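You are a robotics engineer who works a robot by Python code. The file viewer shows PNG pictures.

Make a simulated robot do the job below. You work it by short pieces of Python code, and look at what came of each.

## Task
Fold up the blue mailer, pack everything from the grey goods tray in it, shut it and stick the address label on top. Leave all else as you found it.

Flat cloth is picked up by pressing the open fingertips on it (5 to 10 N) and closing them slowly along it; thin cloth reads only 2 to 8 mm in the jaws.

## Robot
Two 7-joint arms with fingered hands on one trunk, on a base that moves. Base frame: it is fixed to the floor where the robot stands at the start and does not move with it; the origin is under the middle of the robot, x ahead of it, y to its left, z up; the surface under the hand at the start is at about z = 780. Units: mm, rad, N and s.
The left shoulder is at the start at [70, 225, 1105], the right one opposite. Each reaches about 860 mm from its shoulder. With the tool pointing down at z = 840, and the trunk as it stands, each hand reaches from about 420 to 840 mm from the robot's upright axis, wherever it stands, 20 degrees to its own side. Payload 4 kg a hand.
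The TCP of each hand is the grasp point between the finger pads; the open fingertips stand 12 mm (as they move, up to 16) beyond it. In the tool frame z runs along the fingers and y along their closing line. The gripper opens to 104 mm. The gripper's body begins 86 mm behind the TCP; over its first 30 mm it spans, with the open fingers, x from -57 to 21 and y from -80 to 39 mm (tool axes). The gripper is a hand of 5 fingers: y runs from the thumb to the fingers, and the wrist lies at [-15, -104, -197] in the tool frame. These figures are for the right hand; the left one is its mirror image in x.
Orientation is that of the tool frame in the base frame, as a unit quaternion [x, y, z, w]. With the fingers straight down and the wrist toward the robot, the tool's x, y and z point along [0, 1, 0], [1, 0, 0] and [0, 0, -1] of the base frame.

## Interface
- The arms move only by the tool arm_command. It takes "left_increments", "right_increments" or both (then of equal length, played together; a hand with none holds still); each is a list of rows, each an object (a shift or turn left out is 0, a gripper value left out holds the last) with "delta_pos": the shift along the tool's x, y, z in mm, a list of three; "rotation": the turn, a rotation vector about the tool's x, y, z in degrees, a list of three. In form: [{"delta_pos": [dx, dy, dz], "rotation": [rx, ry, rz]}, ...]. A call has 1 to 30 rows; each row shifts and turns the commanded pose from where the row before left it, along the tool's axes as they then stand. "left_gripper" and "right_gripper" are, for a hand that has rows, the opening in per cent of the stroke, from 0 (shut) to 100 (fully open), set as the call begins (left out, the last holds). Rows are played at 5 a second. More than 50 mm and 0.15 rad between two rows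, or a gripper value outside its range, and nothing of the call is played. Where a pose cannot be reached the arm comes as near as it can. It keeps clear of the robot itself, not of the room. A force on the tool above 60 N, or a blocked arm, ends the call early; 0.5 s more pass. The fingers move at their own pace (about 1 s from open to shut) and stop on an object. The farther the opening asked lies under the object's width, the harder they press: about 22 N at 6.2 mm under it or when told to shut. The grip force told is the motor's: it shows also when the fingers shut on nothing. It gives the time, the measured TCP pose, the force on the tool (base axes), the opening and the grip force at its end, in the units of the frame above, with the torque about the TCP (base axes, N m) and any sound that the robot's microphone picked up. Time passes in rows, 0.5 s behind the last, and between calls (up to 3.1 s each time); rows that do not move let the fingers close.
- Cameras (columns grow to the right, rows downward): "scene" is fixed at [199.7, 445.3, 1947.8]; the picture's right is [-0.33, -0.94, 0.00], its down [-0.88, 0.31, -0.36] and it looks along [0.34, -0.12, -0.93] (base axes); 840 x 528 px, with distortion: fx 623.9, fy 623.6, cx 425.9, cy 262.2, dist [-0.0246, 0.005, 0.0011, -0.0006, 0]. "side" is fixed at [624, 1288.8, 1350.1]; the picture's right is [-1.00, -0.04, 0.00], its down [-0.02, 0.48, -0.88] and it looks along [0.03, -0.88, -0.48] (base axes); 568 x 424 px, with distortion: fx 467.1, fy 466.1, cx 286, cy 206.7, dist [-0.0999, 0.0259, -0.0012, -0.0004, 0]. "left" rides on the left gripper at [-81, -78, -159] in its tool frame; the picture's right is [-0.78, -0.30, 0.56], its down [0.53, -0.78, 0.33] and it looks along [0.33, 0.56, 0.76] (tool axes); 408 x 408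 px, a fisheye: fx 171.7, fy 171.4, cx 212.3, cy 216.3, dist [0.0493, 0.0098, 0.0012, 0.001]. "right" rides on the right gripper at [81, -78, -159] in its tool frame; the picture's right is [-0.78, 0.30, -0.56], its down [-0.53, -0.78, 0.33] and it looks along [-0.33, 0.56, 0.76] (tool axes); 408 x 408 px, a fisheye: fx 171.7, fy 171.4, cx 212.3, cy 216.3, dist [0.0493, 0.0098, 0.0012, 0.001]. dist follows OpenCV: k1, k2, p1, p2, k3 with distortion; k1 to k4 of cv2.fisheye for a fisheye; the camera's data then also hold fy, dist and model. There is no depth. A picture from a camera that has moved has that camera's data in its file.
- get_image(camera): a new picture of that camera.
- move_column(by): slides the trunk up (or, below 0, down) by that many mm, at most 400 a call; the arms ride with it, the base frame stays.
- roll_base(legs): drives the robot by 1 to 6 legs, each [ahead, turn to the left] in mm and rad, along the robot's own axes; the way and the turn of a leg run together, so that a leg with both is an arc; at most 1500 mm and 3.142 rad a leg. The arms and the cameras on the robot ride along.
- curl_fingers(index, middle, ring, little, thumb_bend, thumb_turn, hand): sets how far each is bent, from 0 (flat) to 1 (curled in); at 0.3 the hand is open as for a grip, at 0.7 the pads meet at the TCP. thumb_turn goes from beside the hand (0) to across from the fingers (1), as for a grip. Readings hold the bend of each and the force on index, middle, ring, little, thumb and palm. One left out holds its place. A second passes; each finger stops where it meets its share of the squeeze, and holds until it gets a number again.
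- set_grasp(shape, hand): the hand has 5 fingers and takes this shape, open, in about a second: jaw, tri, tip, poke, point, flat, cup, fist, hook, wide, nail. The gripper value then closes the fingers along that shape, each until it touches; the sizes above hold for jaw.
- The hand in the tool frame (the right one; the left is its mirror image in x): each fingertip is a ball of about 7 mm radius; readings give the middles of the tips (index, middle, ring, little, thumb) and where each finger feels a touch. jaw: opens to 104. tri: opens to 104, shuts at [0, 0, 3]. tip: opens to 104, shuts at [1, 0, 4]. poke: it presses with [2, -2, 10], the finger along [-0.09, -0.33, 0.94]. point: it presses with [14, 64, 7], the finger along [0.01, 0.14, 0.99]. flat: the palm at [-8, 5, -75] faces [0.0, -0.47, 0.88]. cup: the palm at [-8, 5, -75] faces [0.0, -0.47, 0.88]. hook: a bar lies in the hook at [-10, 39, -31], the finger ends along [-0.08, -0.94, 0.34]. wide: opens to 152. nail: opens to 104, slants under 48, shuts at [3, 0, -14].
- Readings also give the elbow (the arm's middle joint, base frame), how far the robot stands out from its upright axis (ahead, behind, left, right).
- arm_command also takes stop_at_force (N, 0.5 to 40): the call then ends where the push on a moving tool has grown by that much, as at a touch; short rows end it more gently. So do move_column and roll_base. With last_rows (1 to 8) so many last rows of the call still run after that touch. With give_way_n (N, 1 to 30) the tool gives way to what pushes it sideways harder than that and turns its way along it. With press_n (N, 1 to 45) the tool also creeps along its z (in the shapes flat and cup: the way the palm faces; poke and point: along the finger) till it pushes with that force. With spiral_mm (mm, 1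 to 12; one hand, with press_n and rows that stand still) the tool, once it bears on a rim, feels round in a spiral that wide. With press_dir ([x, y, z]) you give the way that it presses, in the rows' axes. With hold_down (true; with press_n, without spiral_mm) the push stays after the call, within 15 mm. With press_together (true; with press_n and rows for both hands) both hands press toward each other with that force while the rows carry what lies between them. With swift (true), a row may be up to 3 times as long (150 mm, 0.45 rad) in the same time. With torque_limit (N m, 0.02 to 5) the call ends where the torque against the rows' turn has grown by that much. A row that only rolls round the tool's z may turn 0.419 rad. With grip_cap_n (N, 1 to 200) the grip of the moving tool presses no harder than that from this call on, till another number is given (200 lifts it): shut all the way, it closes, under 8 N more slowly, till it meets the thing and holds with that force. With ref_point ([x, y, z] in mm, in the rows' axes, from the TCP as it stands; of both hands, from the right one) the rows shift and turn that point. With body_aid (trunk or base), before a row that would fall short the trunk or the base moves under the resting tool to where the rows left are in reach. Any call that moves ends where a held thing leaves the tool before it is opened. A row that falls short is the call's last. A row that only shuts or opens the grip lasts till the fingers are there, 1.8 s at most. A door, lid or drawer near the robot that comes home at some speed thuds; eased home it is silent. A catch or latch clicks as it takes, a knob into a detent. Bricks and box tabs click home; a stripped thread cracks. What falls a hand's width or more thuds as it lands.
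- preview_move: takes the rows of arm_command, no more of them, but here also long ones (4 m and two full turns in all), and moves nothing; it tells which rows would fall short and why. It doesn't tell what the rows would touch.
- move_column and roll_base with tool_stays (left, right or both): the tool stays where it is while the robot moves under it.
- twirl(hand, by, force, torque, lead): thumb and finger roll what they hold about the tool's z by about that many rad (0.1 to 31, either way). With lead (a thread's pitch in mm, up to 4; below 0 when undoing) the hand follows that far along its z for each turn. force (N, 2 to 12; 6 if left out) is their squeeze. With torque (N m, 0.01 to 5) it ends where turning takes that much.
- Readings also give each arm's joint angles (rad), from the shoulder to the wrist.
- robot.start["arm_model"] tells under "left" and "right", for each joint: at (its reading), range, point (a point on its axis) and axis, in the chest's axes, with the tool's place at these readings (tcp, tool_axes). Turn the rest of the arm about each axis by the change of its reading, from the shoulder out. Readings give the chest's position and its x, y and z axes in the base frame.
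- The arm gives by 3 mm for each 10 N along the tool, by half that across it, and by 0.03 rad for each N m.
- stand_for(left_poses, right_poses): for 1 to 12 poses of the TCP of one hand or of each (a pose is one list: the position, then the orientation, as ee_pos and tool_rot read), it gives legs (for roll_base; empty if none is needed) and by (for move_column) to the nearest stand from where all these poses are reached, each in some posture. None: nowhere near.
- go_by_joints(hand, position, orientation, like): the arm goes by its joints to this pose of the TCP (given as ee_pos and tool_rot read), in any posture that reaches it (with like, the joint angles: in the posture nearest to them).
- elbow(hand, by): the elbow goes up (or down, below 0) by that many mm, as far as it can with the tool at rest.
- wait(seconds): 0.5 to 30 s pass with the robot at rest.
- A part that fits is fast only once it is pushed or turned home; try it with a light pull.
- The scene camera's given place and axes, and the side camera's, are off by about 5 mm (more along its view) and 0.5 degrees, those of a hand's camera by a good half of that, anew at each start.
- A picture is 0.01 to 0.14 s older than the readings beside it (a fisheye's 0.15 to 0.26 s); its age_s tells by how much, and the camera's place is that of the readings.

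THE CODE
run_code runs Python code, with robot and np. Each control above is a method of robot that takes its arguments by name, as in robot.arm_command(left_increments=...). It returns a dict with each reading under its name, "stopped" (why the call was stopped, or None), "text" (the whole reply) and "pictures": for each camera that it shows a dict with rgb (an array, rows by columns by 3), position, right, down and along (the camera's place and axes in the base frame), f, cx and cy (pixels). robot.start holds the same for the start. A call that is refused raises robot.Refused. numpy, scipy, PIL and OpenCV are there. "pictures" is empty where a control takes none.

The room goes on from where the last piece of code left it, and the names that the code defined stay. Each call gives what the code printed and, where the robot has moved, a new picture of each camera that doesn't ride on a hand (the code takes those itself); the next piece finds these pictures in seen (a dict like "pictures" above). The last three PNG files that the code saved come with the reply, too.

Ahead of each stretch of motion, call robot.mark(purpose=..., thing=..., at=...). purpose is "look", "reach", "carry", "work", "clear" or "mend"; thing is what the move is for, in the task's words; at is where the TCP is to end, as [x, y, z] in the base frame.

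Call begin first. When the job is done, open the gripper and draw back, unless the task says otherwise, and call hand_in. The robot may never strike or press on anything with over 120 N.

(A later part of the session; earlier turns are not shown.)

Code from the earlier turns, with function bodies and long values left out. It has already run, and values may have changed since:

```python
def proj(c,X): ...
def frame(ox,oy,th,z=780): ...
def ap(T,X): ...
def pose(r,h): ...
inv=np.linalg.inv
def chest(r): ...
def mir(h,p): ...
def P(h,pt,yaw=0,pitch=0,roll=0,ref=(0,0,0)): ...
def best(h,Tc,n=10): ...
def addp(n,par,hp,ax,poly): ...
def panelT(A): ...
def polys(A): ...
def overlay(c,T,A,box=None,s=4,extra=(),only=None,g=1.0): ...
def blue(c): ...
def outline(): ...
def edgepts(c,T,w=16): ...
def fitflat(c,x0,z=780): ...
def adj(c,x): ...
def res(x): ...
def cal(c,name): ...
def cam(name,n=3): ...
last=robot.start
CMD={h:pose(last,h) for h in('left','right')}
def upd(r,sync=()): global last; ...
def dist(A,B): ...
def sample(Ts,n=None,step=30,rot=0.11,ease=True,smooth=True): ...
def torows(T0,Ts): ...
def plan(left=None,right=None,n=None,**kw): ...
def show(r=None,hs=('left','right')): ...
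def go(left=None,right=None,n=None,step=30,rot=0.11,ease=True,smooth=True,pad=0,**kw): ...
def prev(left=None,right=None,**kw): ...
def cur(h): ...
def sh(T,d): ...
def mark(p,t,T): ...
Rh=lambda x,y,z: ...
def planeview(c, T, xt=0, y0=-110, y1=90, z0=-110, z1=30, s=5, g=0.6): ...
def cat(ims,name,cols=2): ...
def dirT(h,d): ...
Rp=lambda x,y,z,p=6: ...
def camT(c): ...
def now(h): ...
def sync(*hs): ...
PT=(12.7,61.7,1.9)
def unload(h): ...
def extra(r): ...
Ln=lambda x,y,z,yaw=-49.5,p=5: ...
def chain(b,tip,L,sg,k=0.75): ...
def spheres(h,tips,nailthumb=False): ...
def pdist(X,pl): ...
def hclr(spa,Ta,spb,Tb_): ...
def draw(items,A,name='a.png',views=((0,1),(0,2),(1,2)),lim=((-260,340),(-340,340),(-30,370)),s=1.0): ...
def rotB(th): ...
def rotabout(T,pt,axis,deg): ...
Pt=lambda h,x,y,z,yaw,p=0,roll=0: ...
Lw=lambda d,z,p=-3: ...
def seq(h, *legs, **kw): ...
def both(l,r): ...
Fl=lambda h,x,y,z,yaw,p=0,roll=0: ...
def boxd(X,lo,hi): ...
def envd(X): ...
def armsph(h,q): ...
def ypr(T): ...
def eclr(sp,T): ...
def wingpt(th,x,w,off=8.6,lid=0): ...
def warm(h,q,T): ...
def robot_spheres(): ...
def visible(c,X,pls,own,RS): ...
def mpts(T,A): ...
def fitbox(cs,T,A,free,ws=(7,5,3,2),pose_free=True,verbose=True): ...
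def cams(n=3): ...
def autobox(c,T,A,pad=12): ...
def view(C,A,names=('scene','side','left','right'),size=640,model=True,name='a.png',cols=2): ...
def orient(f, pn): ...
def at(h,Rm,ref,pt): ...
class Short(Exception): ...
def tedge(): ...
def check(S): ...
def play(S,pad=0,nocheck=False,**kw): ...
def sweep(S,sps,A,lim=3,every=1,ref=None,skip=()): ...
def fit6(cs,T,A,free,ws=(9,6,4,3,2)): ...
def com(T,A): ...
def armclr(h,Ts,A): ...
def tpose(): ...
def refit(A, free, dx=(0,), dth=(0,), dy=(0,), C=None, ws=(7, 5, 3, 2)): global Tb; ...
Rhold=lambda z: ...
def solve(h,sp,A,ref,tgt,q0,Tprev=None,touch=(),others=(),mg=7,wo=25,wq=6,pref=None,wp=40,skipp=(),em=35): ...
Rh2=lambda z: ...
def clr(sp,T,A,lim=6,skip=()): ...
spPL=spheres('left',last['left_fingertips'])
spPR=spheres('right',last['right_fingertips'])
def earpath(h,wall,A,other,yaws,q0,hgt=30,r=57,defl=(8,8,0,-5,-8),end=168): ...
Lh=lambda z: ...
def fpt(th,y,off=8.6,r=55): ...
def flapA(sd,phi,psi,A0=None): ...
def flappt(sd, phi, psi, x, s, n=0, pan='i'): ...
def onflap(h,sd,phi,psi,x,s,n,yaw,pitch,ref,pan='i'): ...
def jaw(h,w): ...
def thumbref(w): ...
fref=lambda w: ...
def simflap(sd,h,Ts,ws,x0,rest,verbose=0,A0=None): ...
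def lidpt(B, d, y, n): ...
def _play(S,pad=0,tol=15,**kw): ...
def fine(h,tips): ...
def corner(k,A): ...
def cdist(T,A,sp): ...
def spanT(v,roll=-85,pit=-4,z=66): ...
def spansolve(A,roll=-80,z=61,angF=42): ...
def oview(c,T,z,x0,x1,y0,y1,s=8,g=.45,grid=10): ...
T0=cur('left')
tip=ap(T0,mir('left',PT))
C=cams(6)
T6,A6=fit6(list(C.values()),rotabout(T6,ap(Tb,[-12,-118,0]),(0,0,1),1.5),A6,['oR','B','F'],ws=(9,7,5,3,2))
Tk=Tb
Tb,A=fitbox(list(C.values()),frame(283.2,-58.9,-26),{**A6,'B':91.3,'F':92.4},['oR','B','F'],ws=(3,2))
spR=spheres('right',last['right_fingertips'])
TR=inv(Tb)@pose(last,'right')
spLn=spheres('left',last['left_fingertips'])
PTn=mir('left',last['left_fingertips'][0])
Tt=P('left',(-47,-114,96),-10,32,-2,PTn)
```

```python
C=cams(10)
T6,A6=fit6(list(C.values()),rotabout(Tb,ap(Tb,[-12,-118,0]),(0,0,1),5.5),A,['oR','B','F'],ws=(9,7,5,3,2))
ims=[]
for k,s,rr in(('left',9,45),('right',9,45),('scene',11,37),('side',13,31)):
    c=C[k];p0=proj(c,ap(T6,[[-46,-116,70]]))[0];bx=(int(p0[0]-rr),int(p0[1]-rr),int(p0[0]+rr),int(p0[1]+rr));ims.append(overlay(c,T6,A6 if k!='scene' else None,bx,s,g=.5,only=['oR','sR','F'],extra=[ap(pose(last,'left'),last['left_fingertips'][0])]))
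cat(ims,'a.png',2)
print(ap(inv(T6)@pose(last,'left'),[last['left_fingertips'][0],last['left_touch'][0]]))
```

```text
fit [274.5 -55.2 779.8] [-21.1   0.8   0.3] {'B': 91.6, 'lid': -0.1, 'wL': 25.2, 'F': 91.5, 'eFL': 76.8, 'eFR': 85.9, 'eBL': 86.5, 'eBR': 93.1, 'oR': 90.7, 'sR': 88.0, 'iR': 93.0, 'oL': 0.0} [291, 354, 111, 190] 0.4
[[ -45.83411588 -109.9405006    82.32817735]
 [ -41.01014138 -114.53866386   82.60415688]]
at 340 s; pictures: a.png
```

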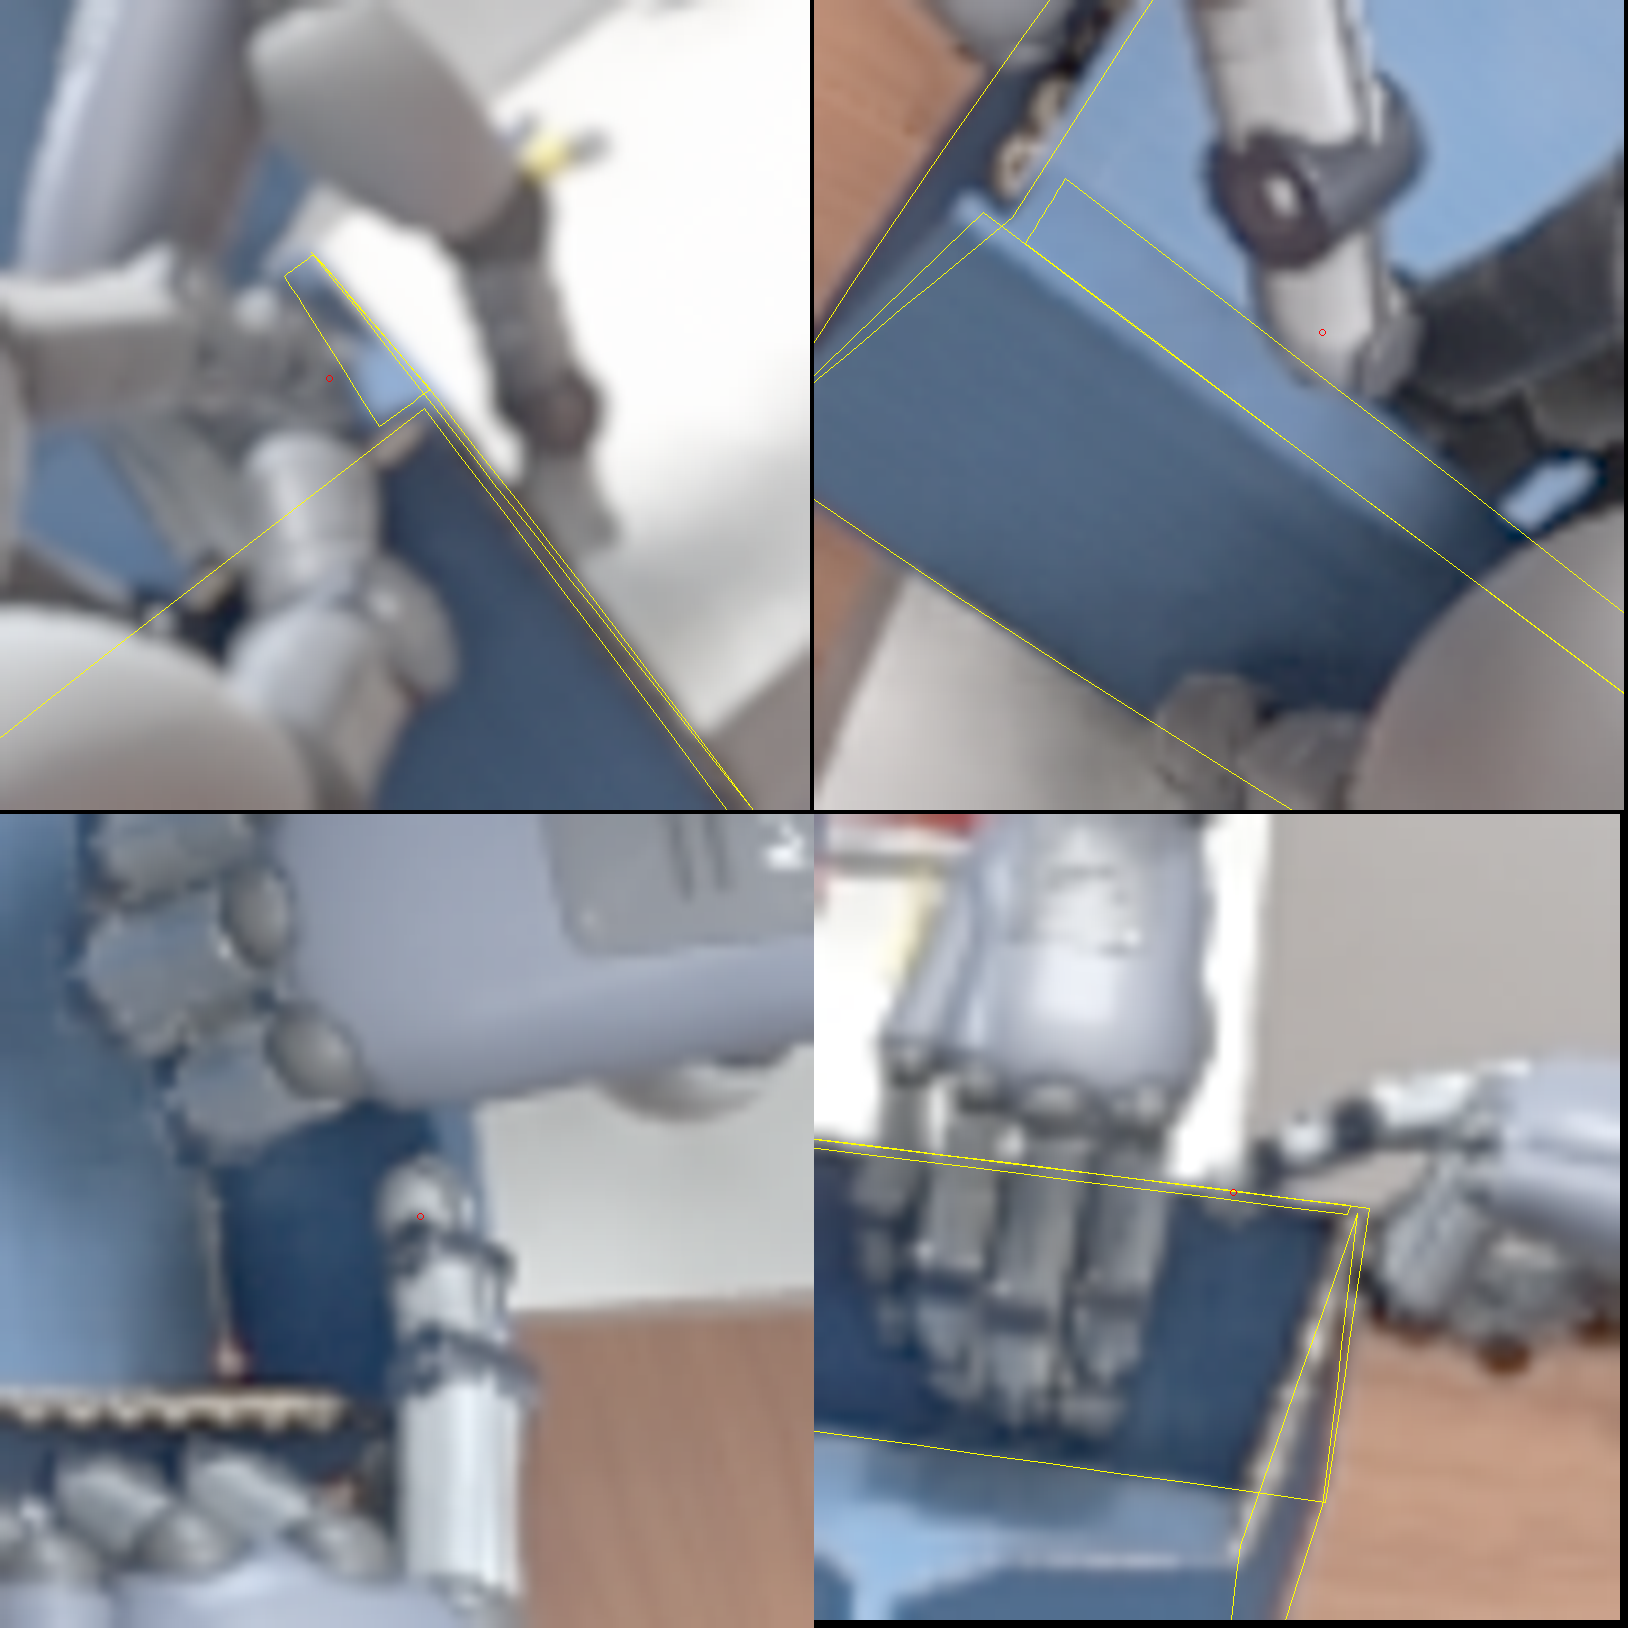

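```python
Tb=frame(274.5,-55.2,-21.1);A={**A6,'B':91,'F':92}
before=oview(C['scene'],T6,2.7,-80,80,-135,-95,6)
r=go(right=[cur('right')],n=6,right_gripper=17);show();print([k for k in last if k not in robot.start]);print(last['right_fingertips'])
C=cams(12)
T6,A6=fit6(list(C.values()),T6,A6,['oR','B','F'],ws=(7,5,3,2))
cat([before,oview(C['scene'],T6,2.7,-80,80,-135,-95,6)],'a.png',2)
print(ap(inv(T6)@pose(last,'left'),[last['left_fingertips'][0]]),ap(inv(T6)@pose(last,'right'),last['right_fingertips']).round(1))
```

```text
| left_mean force: [1.1, -0.08, 12.21]
  | left_still pressing with: 12
  | left_touch: [[-16.6, 68.2, 4.0], -, -, -, -]
  | right_mean force: [0.16, -0.44, 0.01]
  | heard: click, click
heard click, click
left t 343.2 tcp [-92.2 -84.4  47.1] F [ 2.   0.1 12.9] w 95.8 ff [13.8, 0.1, 0.1, 0.0, 0.0, 0.1] err [4.2   0.006]
   idx [ -45.  -109.6   82.6] mid [-126.3  -62.6   90.7] thumb [ -86.  -102.3   88.2] q [-0.    0.24 -0.85  1.98 -0.6  -0.76  0.83]
right t 343.2 tcp [ -10.2 -120.8   27.8] F [ 0.3 -0.2  0.1] w 16.5 ff [0.0, 0.0, 0.1, 0.0, 0.0, 0.0] err [1.797 0.003]
   idx [ -17.4 -106.    22.6] mid [   0.5 -105.7   22.4] thumb [  -9.4 -136.3   25.3] q [ 1.36  0.57 -1.87  1.43 -1.2   0.7   2.24]
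['left_mean force', 'left_still pressing with', 'left_touch', 'right_mean force', "right joints allow a turn about the tool's z of", 'heard']
[[6.6, 15.3, 4.3], [-11.3, 14.9, 4.6], [-27.5, 15.3, 0.3], [-42.3, 18.4, -11.5], [-0.2, -15.4, 3.4]]
fit [274.2 -55.3 779.8] [-20.9   0.6   0.3] {'B': 91.2, 'lid': -0.1, 'wL': 25.2, 'F': 89.7, 'eFL': 76.8, 'eFR': 85.9, 'eBL': 86.5, 'eBR': 93.1, 'oR': 89.9, 'sR': 88.0, 'iR': 93.0, 'oL': 0.0} [298, 355, 118, 163] 0.37
[[ -46.00878143 -108.85242167   82.83102836]] [[-1.780e+01 -1.056e+02  2.310e+01]
 [ 1.000e-01 -1.054e+02  2.310e+01]
 [ 1.620e+01 -1.041e+02  2.760e+01]
 [ 3.070e+01 -9.980e+01  3.940e+01]
 [-9.900e+00 -1.359e+02  2.600e+01]]
at 343 s; pictures: scene, side, a.png
```

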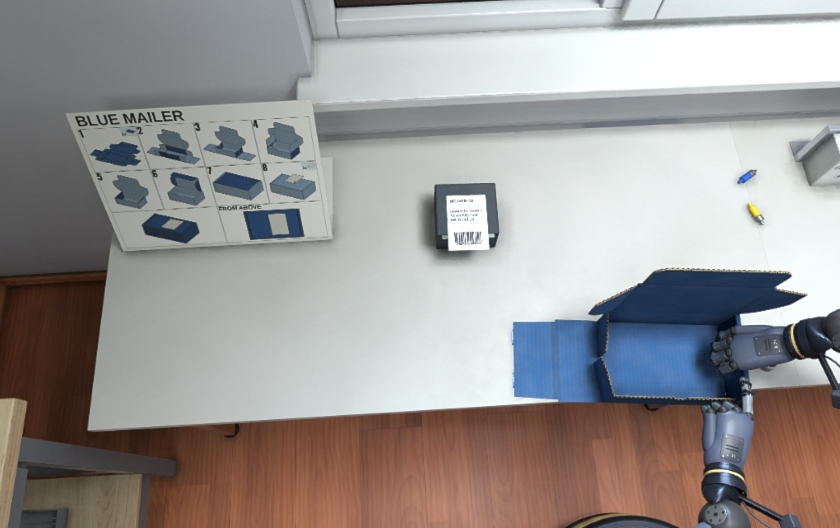

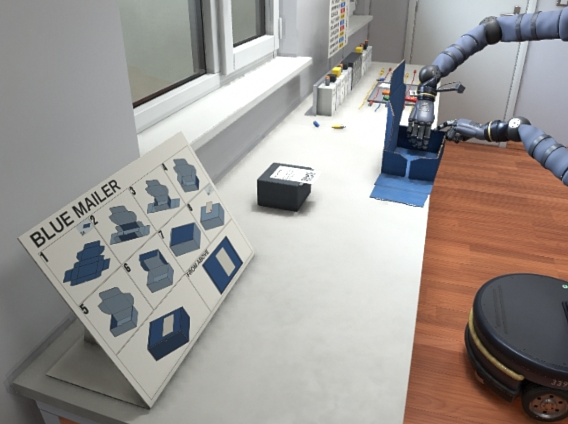

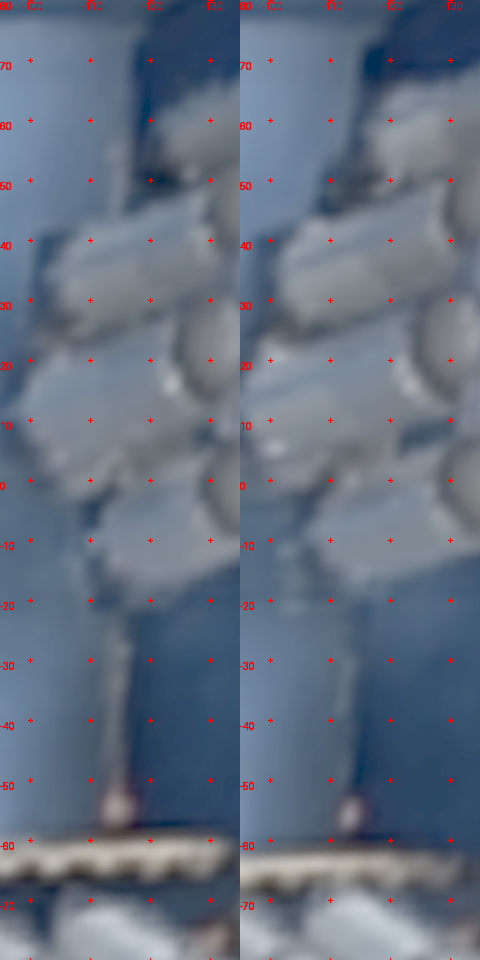

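```python
Tb,A=fitbox(list(C.values()),frame(274.2,-55.3,-20.9),{**A6,'B':90.6,'F':90.2,'oR':90,'sR':90,'iR':91},['B','F','eFL','eBL'],ws=(3,2));print(tedge(),tpose())
print(ypr(cur('left')),ap(cur('left'),mir('left',PT)))
pv=np.array([-10,-118,0.])
Tk=Tb
for d in(7,8,9):
    Tb=rotabout(Tk,ap(Tk,pv),(0,0,1),d);print(d,tedge())
Tb=Tk
spR=spheres('right',last['right_fingertips']);TR=inv(Tb)@pose(last,'right')
LA=[Pt('left',-52,-105,108,-12,28,-2),Pt('left',-52,-10,118,-10,14),Pt('left',-56,80,104,-8,2),Pt('left',-60,88,66,-8,0)]
S=plan(left=LA);sweep(S,{'left':spPL},A,6);print([hclr(spPL,inv(Tb)@T,spR,TR)[0] for T in S['left']],check(S))
```

```text
fit [274.1 -55.5 -21. ] {'B': 90.7, 'lid': -0.1, 'wL': 25.2, 'F': 89.9, 'eFL': 79.1, 'eFR': 85.9, 'eBL': 86.3, 'eBR': 93.1, 'oR': 90.0, 'sR': 90.0, 'iR': 91.0, 'oL': 0.0} [301, 362, 118, 161] 0.41
[-34. -51. -63. -75. -89.] (array([62.5, 41.3]), -5.9)
[-15.  34.  -2.] [ -46.3410175  -108.1134296    76.43484681]
7 [-54. -51. -48. -46. -43.]
8 [-57. -51. -46. -42. -37.]
9 [-60. -51. -44. -38. -30.]
0 ('left', [-98.0, -84.0, 57.0], {'idx3/oR': 5.3, 'idx3/sR': 0.8, 'idx3/iR': 0.8}, (81, 'idx3'))
10 ('left', [-119.0, 109.0, 68.0], {'idx2/F': 4.8, 'idx3/F': 5.3}, (59, 'idx3'))
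[22, 17, 13, 14, 42, 79, 119, 146, 155, 157, 157] (True, 'every row is in reach')
at 343 s; pictures: scene, side
```

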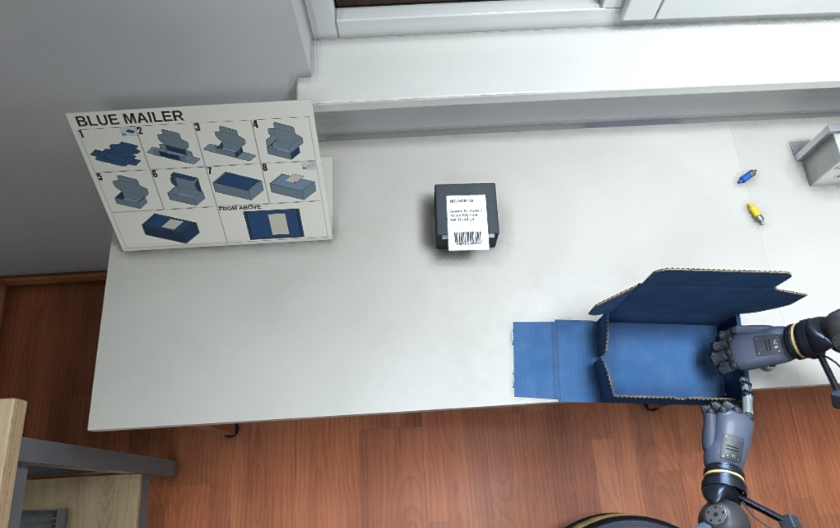

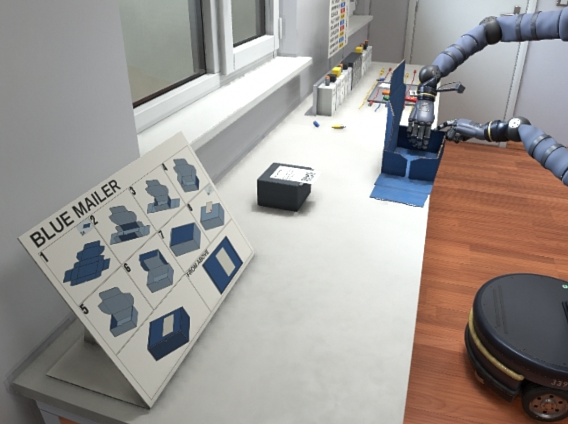

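```python
mark('reach','front wall of the mailer',Pt('left',-60,88,64,-8,0))
T0=cur('left')
S=plan(left=[sh(T0,(-4,3,30)),Pt('left',-54,-20,128,-10,14),Pt('left',-56,75,118,-8,2)])
S['right']=[CMD['right']]*len(S['left'])
r=play(S,right_gripper=0,grip_cap_n=4,tol=30);show();sync('left')
C=cams()
Tb,A=fitbox(list(C.values()),Tb,A,['B','F','eFL','eBL'],ws=(7,5,3,2));print(tedge(),tpose())
view(C,A,size=700)
```

```text
| right_touch: [[7.8, 5.1, 4.2], [-11.5, 4.2, 3.9], [-27.2, 3.6, 1.2], -, [-0.4, -5.3, 2.5]]
left t 345.8 tcp [-111.3   92.4  115. ] F [ 0.1 -0.4  0.2] w 95.8 ff [0.0, 0.0, 0.0, 0.0, 0.1, 0.1] err [6.225 0.032]
   idx [-51.7  70.  115.2] mid [-117.6  102.7  173.2] thumb [-84.5  70.4 140.1] q [ 0.26  0.43 -0.46  2.28  0.29 -1.66  0.44]
right t 345.8 tcp [  -9.8 -120.4   27.5] F [0.1 0.7 0.5] w 4.5 ff [1.5, 1.4, 1.0, 0.0, 4.4, 0.0] err [2.193 0.003]
   idx [ -16.5 -109.6   22.1] mid [   1.1 -110.3   22.7] thumb [  -9.5 -131.2   25.4] q [ 1.36  0.57 -1.87  1.44 -1.2   0.7   2.23]
fit [276.  -57.3 -22.6] {'B': 90.0, 'lid': -0.1, 'wL': 25.2, 'F': 90.3, 'eFL': 78.8, 'eFR': 85.9, 'eBL': 86.1, 'eBR': 93.1, 'oR': 90.0, 'sR': 90.0, 'iR': 91.0, 'oL': 0.0} [308, 365, 191, 190] 0.33
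[-28. -50. -66. -82. -99.] (array([64.8, 40.1]), -7.6)
at 346 s; pictures: scene, side, a.png
```

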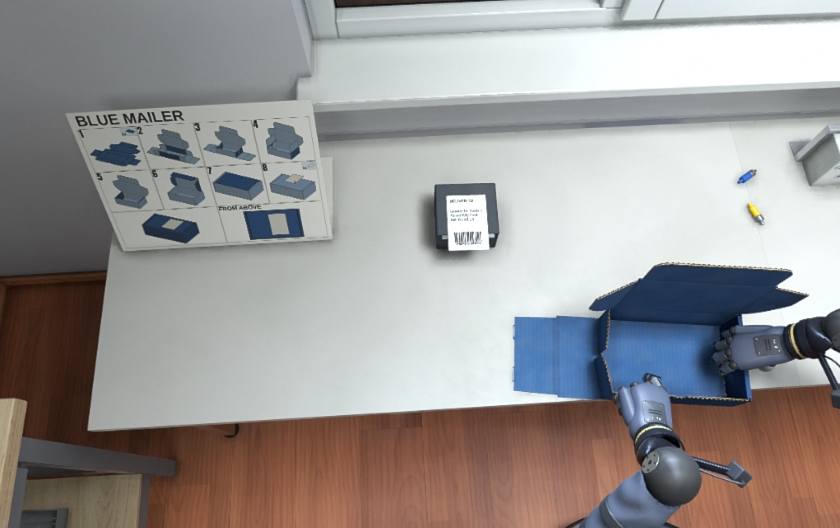

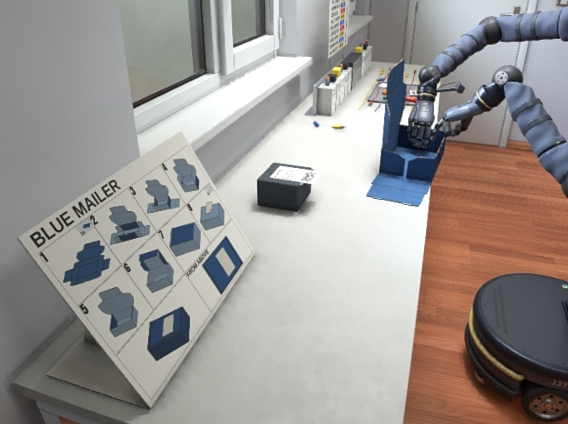

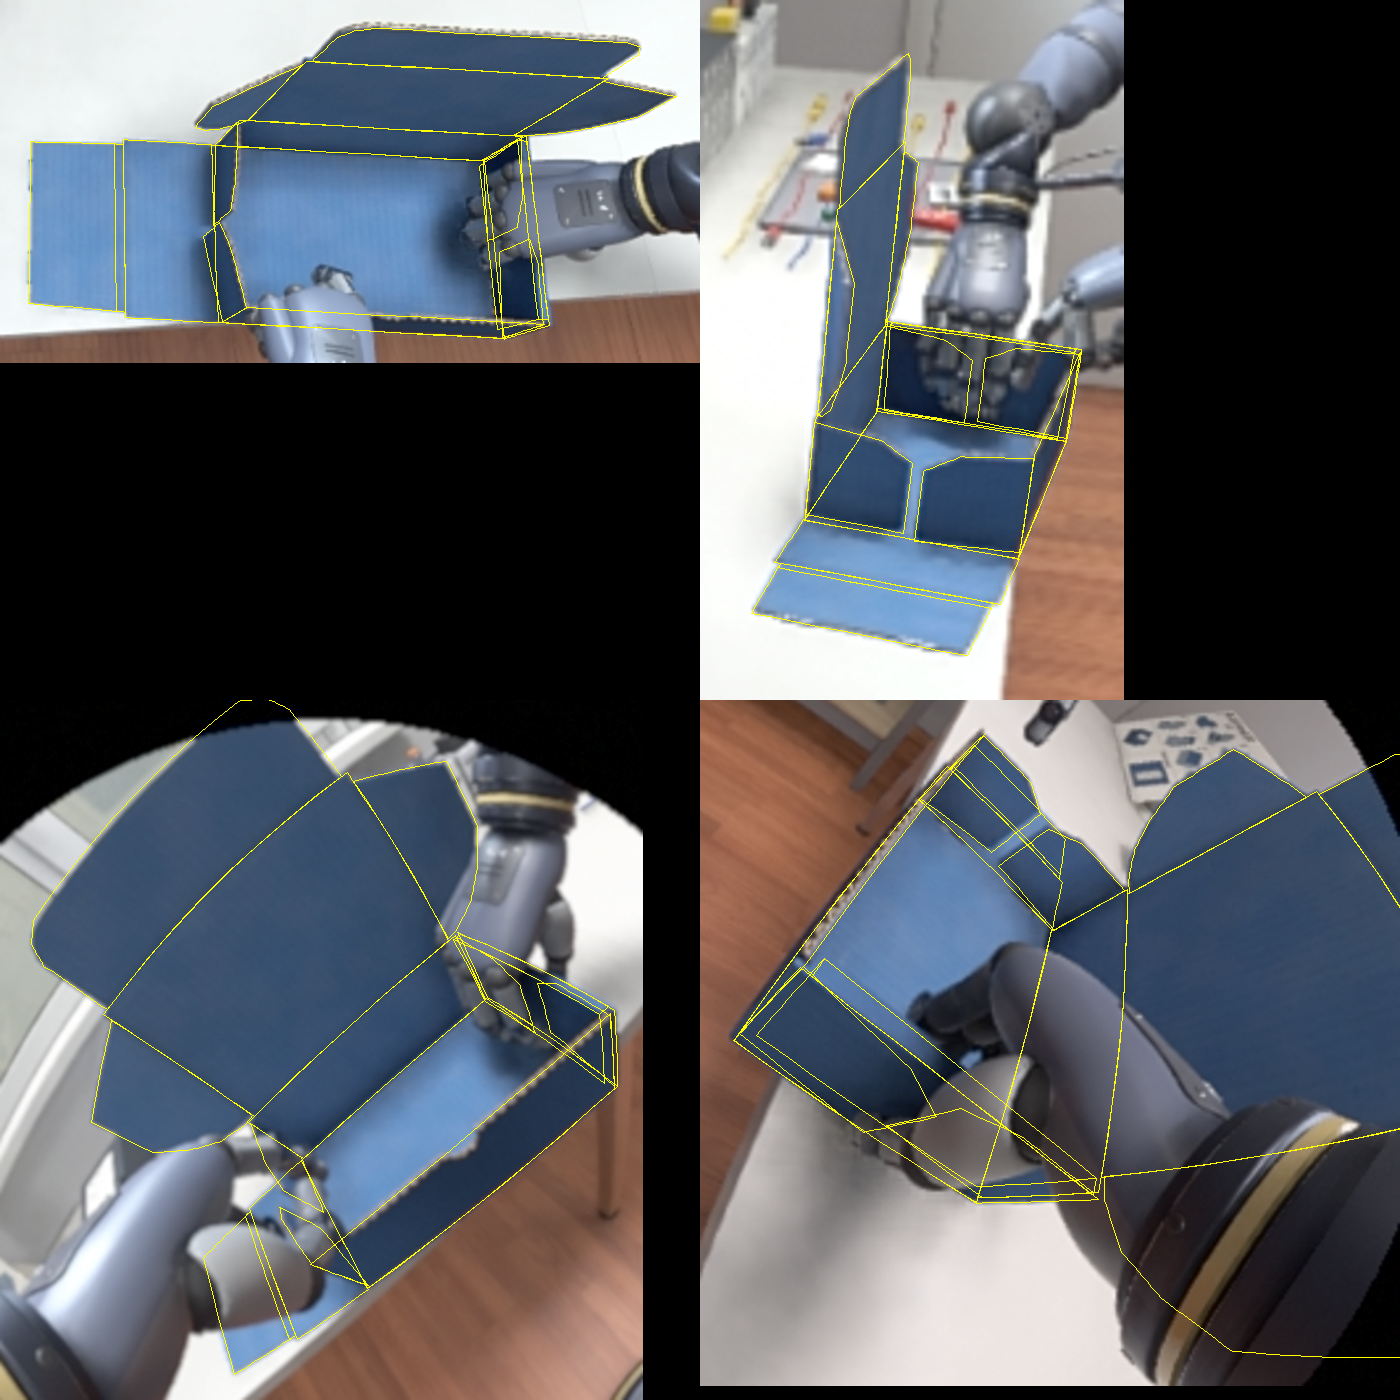

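```python
d=8.8;pv=np.array([-8,-118,0.])
Tc=Pt('left',-67,88,64,-8,0)
Sl=seq('left',([Pt('left',-56,86,84,-8,0),Pt('left',-60,88,64,-8,0)],5),([rotabout(Tc,pv,(0,0,1),d*t) for t in(0,.5,1)],8))
Sr=seq('right',(None,6),([rotabout(cur('right'),pv,(0,0,1),d)],7))
mark('work','mailer',rotabout(Tc,pv,(0,0,1),d))
r=play(both(Sl,Sr));show()
C=cams()
Tb,A=fitbox(list(C.values()),rotabout(Tb,ap(Tb,pv),(0,0,1),d),A,['B','F','eFL','eBL'],ws=(9,7,5,3,2));print(tedge(),tpose())
view(C,A,size=700)
```

```text
| left_touch: [[-14.0, 55.4, -10.6], -, -, -, -]
  | right_touch: [[6.6, 5.2, 3.8], [-10.5, 3.7, 3.2], [-27.2, 3.0, 2.0], -, [0.4, -4.8, 3.4]]
left t 348.8 tcp [-159.9   87.9   65.9] F [ 0.2  0.2 -0.4] w 0.0 ff [0.6, 0.0, 0.0, 0.1, 0.1, 0.1] err [0.564 0.012]
   idx [-96.1  73.6  66.3] mid [-167.3   98.7  123.9] thumb [-130.1   70.7   91.3] q [ 0.03  0.43 -0.47  2.33  0.11 -1.55  0.54]
right t 348.8 tcp [ -10.6 -118.5   27.1] F [0.1 0.1 0.2] w 4.4 ff [1.5, 1.4, 1.1, 0.1, 4.5, 0.0] err [0.574 0.005]
   idx [ -19.2 -109.    21.7] mid [  -1.7 -106.6   22.3] thumb [  -8.1 -129.    24.2] q [ 1.34  0.55 -1.82  1.37 -1.14  0.81  2.04]
fit [259.6 -49.6 -14.5] {'B': 90.5, 'lid': -0.1, 'wL': 25.2, 'F': 91.3, 'eFL': 79.2, 'eFR': 85.9, 'eBL': 86.8, 'eBR': 93.1, 'oR': 90.0, 'sR': 90.0, 'iR': 91.0, 'oL': 0.0} [281, 281, 162, 166] 0.43
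[-50. -48. -47. -46. -45.] (array([47. , 43.2]), 0.6)
at 349 s; pictures: scene, side, a.png
```

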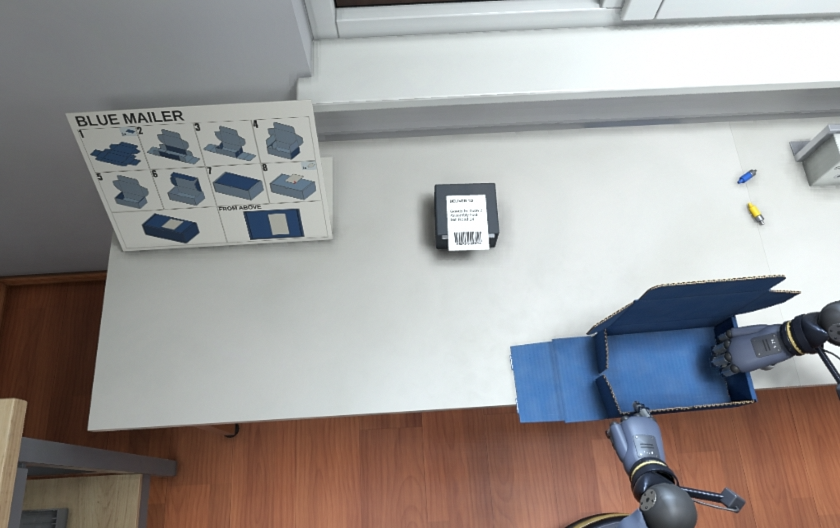

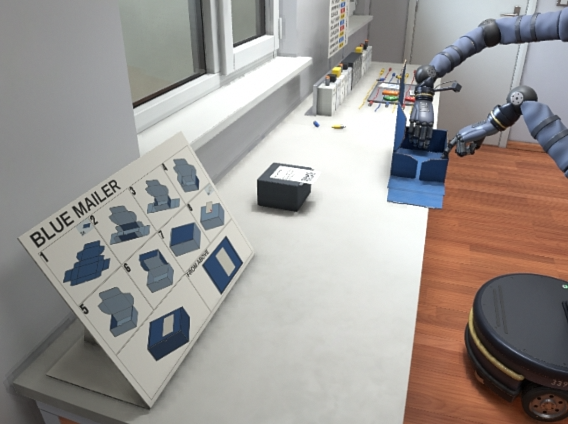

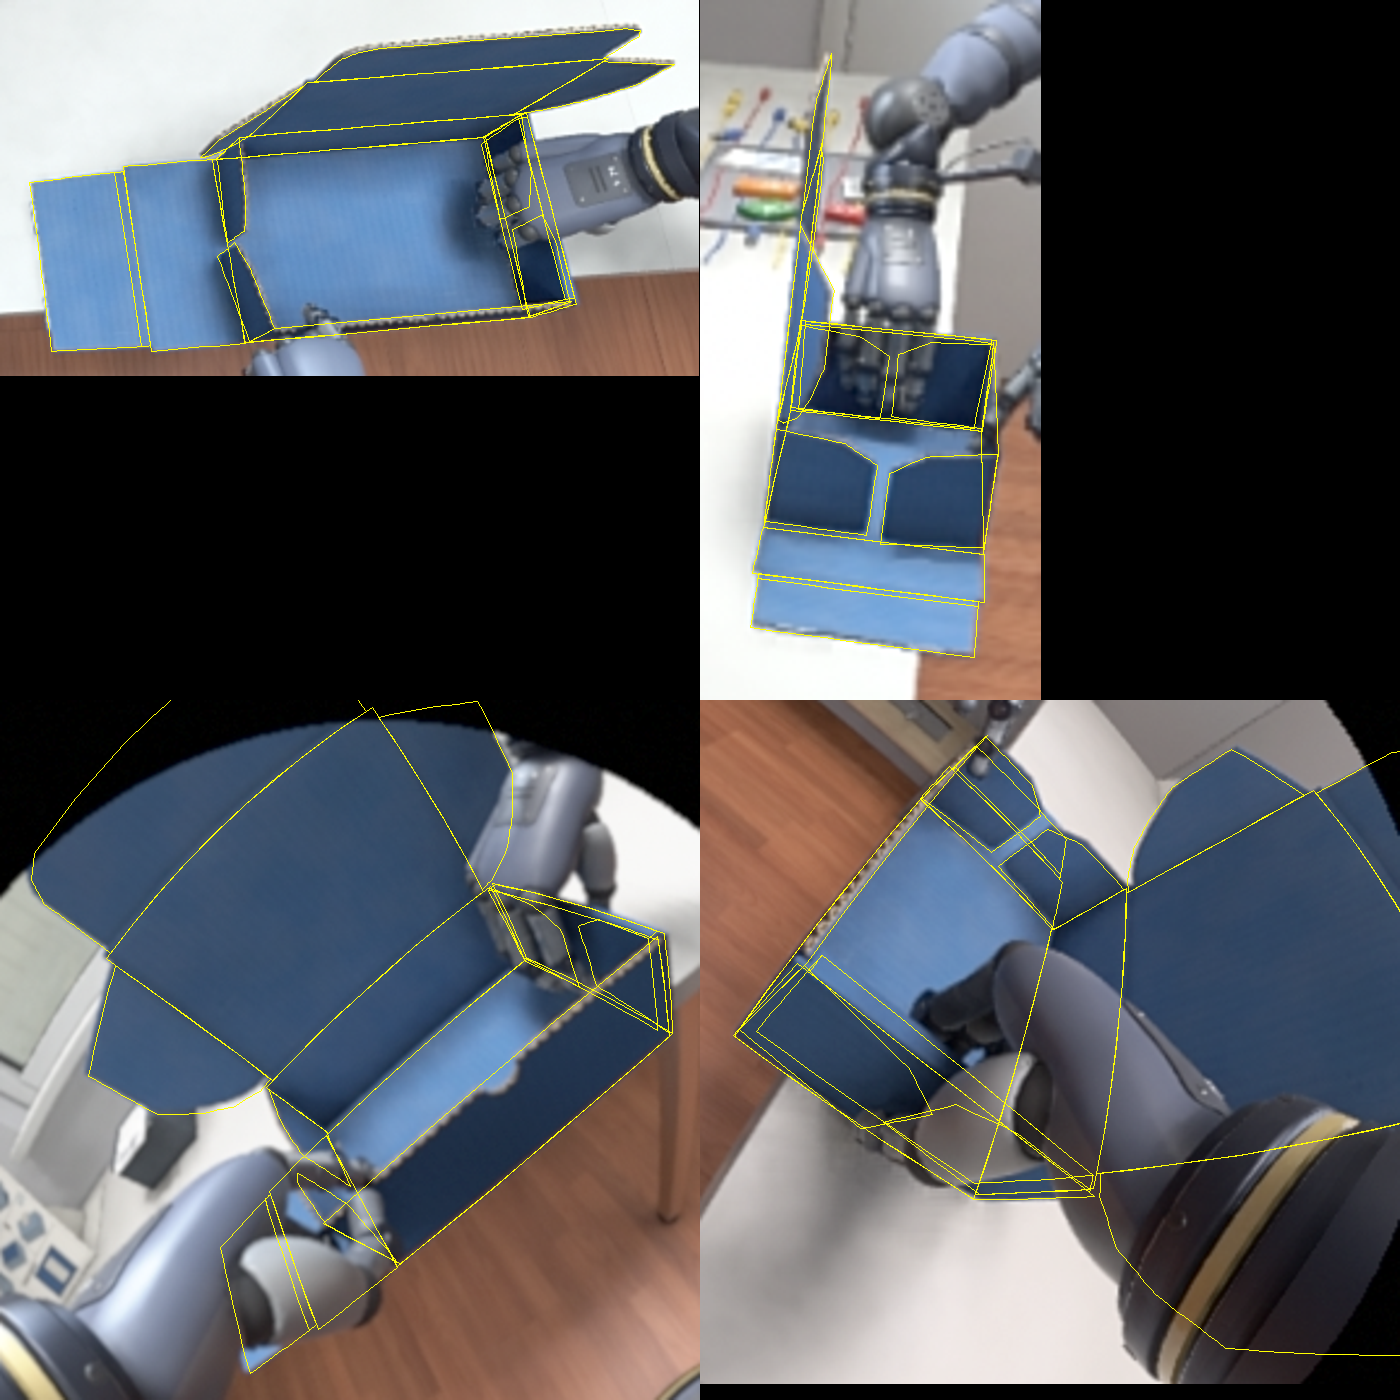

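```python
A={**A,'B':90.2,'F':90.5}
def wingpt(sd,w,xf,u,n,A0=None):
    # n>0: on the inner (former top) side
    return ap(panelT({**(A0 or A),'w'+sd:w})['w'+sd],[xf,(110.5+u)*(1 if sd=='L' else -1),1.4+n])
print(cur('right')[:3,3],ypr(cur('right')),ap(cur('left'),mir('left',PT)),ypr(cur('left')))
T0=cur('right')
RA=[sh(T0,(0,0,25)),P('right',(-13,-118,96),86,-2),P('right',(-22,-92,122),52,2),P('right',(-28,-70,118),22,4)]
RB=[Pt('right',44,-43,60,14,5),Pt('right',46,-41,15,14,5)]
LA=[Pt('left',-60,88,98,-12,4),Pt('left',-20,150,135,-10,25),Pt('left',*wingpt('L',25,212,50,22),-8,32)]
WP=[Pt('left',*wingpt('L',w,212,50,6.5),yw,32) for w,yw in((22,-8),(0,-10),(-20,-18),(-38,-26))]
sp30=jaw('right',28)
S=both(seq('left',(LA,13)),seq('right',(None,1),(RA,12)));sweep(S,{'left':spPL,'right':sp30},A,5);print(check(S))
print(clr(jaw('right',104),RA[-1],A,15),clr(spPR,RA[-1],A,15))
for T in RB:print(clr(spPR,T,A,12))
for w,T in zip((22,0,-20,-38),WP):print(ap(T,mir('left',PT)).round(),clr(spPL,T,{**A,'wL':w},10),hclr(spPL,T,spPR,RB[-1]))
print(check(both(seq('left',(LA+WP,20)),seq('right',(RA+RB,20)))))
```

```text
[  -9.11441175 -119.28574109   27.5       ] [95. -3. -0.] [-68.19218623  86.29930345  64.        ] [-7. -0.  0.]
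0 ('left', [-126.0, 108.0, 74.0], {'idx2/F': 4.8, 'idx3/F': -0.6}, (69, 'idx3'))
1 ('left', [-123.0, 109.0, 84.0], {'idx3/F': 4.3}, (79, 'idx3'))
(False, 'right hand would fall short: row 11, 12, 13 (row 11: joint 5, 7 at its end (1 is at the shoulder); short by 5.0 mm and 0.087 rad; another posture of the arm reaches the last pose; with body_aid the robot looks for a place from which the rows are in reach)')
{} {}
{}
{'idx3/base': 6.6, 'lit1/eFR': 11.8, 'lit2/eFR': 4.7, 'lit3/eFR': 5.2, 'lit1/eBR': -0.6, 'lit2/eBR': -0.7, 'lit3/eBR': 8.7, 'lit1/oR': 5.3, 'lit2/oR': 3.1, 'lit3/oR': 3.6, 'palm/oR': 10.4, 'ring3/sR': 9.2, 'lit1/sR': -2.7, 'lit2/sR': 8.5, 'lit3/sR': -3.7, 'palm/sR': 6.9, 'ring2/iR': 7.9, 'ring3/iR': 8.4, 'lit1/iR': -2.7, 'lit2/iR': -4.6, 'lit3/iR': -4.2, 'palm/iR': 6.9}
[ 52. 154. 136.] {'idx2/wL': 9.7, 'idx3/wL': -0.1} (80, 'cam', 'cam')
[ 71. 160. 136.] {'idx3/wL': -0.8} (89, 'cam', 'cam')
[ 88. 160. 136.] {'idx3/wL': -1.2} (117, 'cam', 'cam')
[103. 154. 136.] {'idx3/wL': -1.6} (142, 'cam', 'cam')
(False, 'right hand would fall short: row 13, 14, 15, 16 (row 13: joint 5, 7 at its end (1 is at the shoulder); short by 5.0 mm and 0.122 rad; another posture of the arm reaches the last pose; with body_aid the robot looks for a place from which the rows are in reach)')
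at 349 s; pictures: scene, side
```

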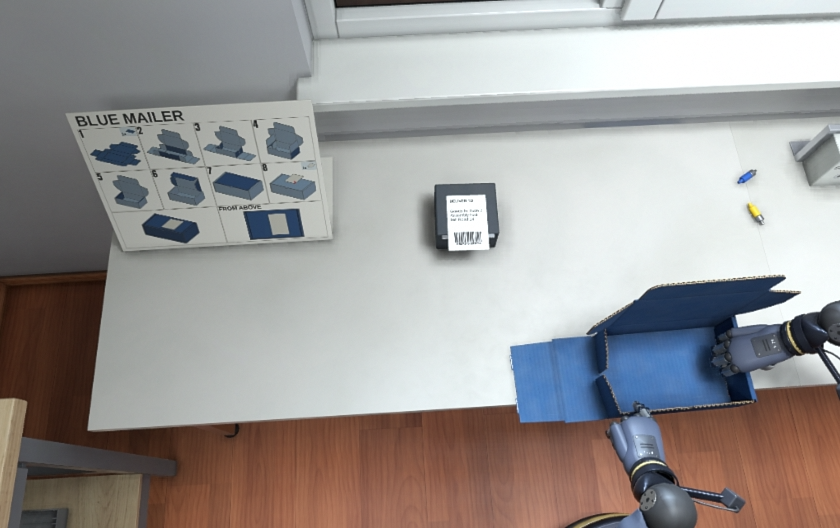

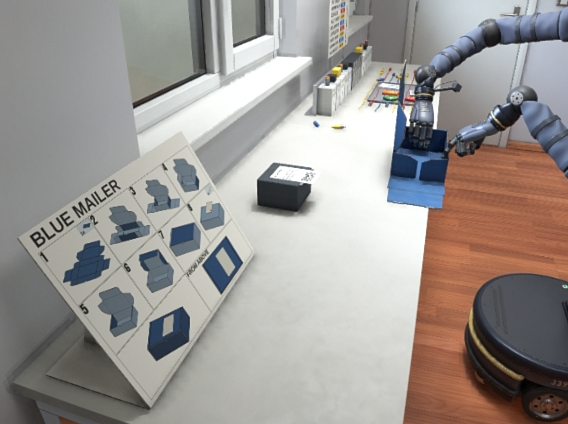

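```python
Th=P('right',(-5,-50,17),88,0)
RA=[sh(T0,(0,0,25)),P('right',(-9,-118,88),92,-2),P('right',(-8,-92,104),90,0),P('right',(-6,-54,84),88,0),Th]
sp30=jaw('right',26)
S=both(seq('left',(None,2),(LA,14)),seq('right',(None,2),(RA,15)));sweep(S,{'left':spPL,'right':sp30},A,5);print(check(S),clr(sp30,sh(Th,(0,0,-5)),A,15))
print([hclr(spPL,T,sp30,Th) for T in WP])
```

```text
0 ('left', [-128.0, 107.0, 66.0], {'idx2/F': -3.6, 'idx3/F': -3.7}, (61, 'idx3'))
1 ('left', [-128.0, 107.0, 66.0], {'idx2/F': -3.6, 'idx3/F': -3.7}, (61, 'idx3'))
2 ('left', [-126.0, 108.0, 73.0], {'idx2/F': 4.1, 'idx3/F': -0.8}, (69, 'idx3'))
3 ('left', [-124.0, 109.0, 82.0], {'idx3/F': 3.3}, (78, 'idx3')) ('right', [-9.0, -119.0, 41.0], {'idx3/iR': 5.0}, (29, 'mid3'))
4 ('right', [-9.0, -119.0, 51.0], {'idx3/iR': 4.8}, (39, 'mid3'))
5 ('right', [-9.0, -119.0, 64.0], {'idx3/iR': 4.8}, (52, 'mid3'))
16 ('right', [-5.0, -50.0, 17.0], {'idx3/base': 3.2, 'mid3/base': 2.9, 'th3/base': 4.0}, (6, 'mid3'))
(True, 'every row is in reach') {'idx2/base': 13.0, 'idx3/base': -1.8, 'mid2/base': 9.9, 'mid3/base': -2.1, 'ring2/base': 12.6, 'ring3/base': 1.2, 'lit3/base': 14.7, 'th3/base': -1.0}
[(158, 'th3', 'palm'), (167, 'th3', 'palm'), (175, 'th3', 'palm'), (175, 'idx3', 'palm')]
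at 349 s; pictures: scene, side
```

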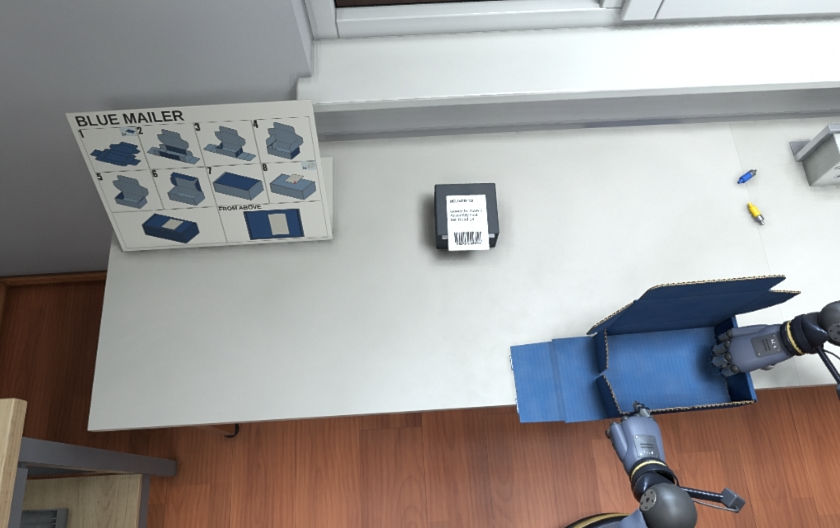

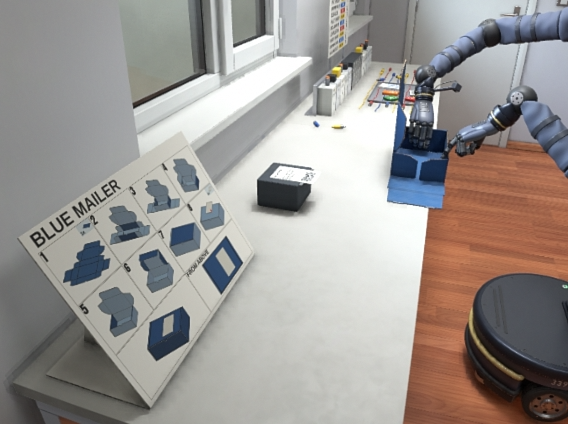

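```python
LA=[Pt('left',-62,87,72,-7,0),Pt('left',-58,90,102,-10,4),Pt('left',-20,148,135,-10,25),Pt('left',*wingpt('L',25,212,50,24),-8,32)]
S=both(seq('left',(LA,15)),seq('right',(None,2),(RA,15)))
mark('reach','floor of the mailer',Th)
r=play(S,right_gripper=25,grip_cap_n=200)
r=go(right=[sh(Th,(0,0,-4))],n=6,press_n=18,press_dir=dirT('right',(0,0,-1)),hold_down=True);show()
C=cams()
Tb,A=fitbox(list(C.values()),Tb,A,['B','F','eFL','eBL','wL'],ws=(7,5,3,2));print(tedge(),tpose())
view(C,A,size=700)
```

```text
| right_still pressing with: 18
  | right_touch: [[8.8, 16.1, 11.0], [-7.6, 15.7, 11.0], -, -, [4.3, -22.6, 10.6]]
left t 354.3 tcp [-18.  165.1 106.2] F [-0.1  0.1 -0.5] w 0.0 ff [0.1, 0.1, 0.1, 0.1, 0.1, 0.0] err [1.955 0.013]
   idx [ 33.1 143.6 139.9] mid [-53.  181.1 151.4] thumb [ -8.7 146.4 143.5] q [-0.1   0.5  -0.25  2.18  0.   -0.79  0.5 ]
right t 354.3 tcp [ -3.1 -50.8  13.7] F [-0.6 -5.4 19.8] w 26.8 ff [0.3, 1.4, 0.0, 0.1, 18.1, 0.0] err [0. 0.]
   idx [ -8.5 -34.4  10.8] mid [  8.4 -33.3  10.1] thumb [ -4.7 -71.3  12.2] q [ 1.3   0.41 -1.83  1.31 -1.19  0.68  2.22]
fit [258.9 -50.2 -14.2] {'B': 89.9, 'lid': -0.1, 'wL': 24.1, 'F': 92.4, 'eFL': 77.8, 'eFR': 85.9, 'eBL': 86.7, 'eBR': 93.1, 'oR': 90.0, 'sR': 90.0, 'iR': 91.0, 'oL': 0.0} [234, 258, 215, 200] 0.4
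[-51. -49. -47. -45. -43.] (array([46.5, 42.5]), 0.9)
at 354 s; pictures: scene, side, a.png
```

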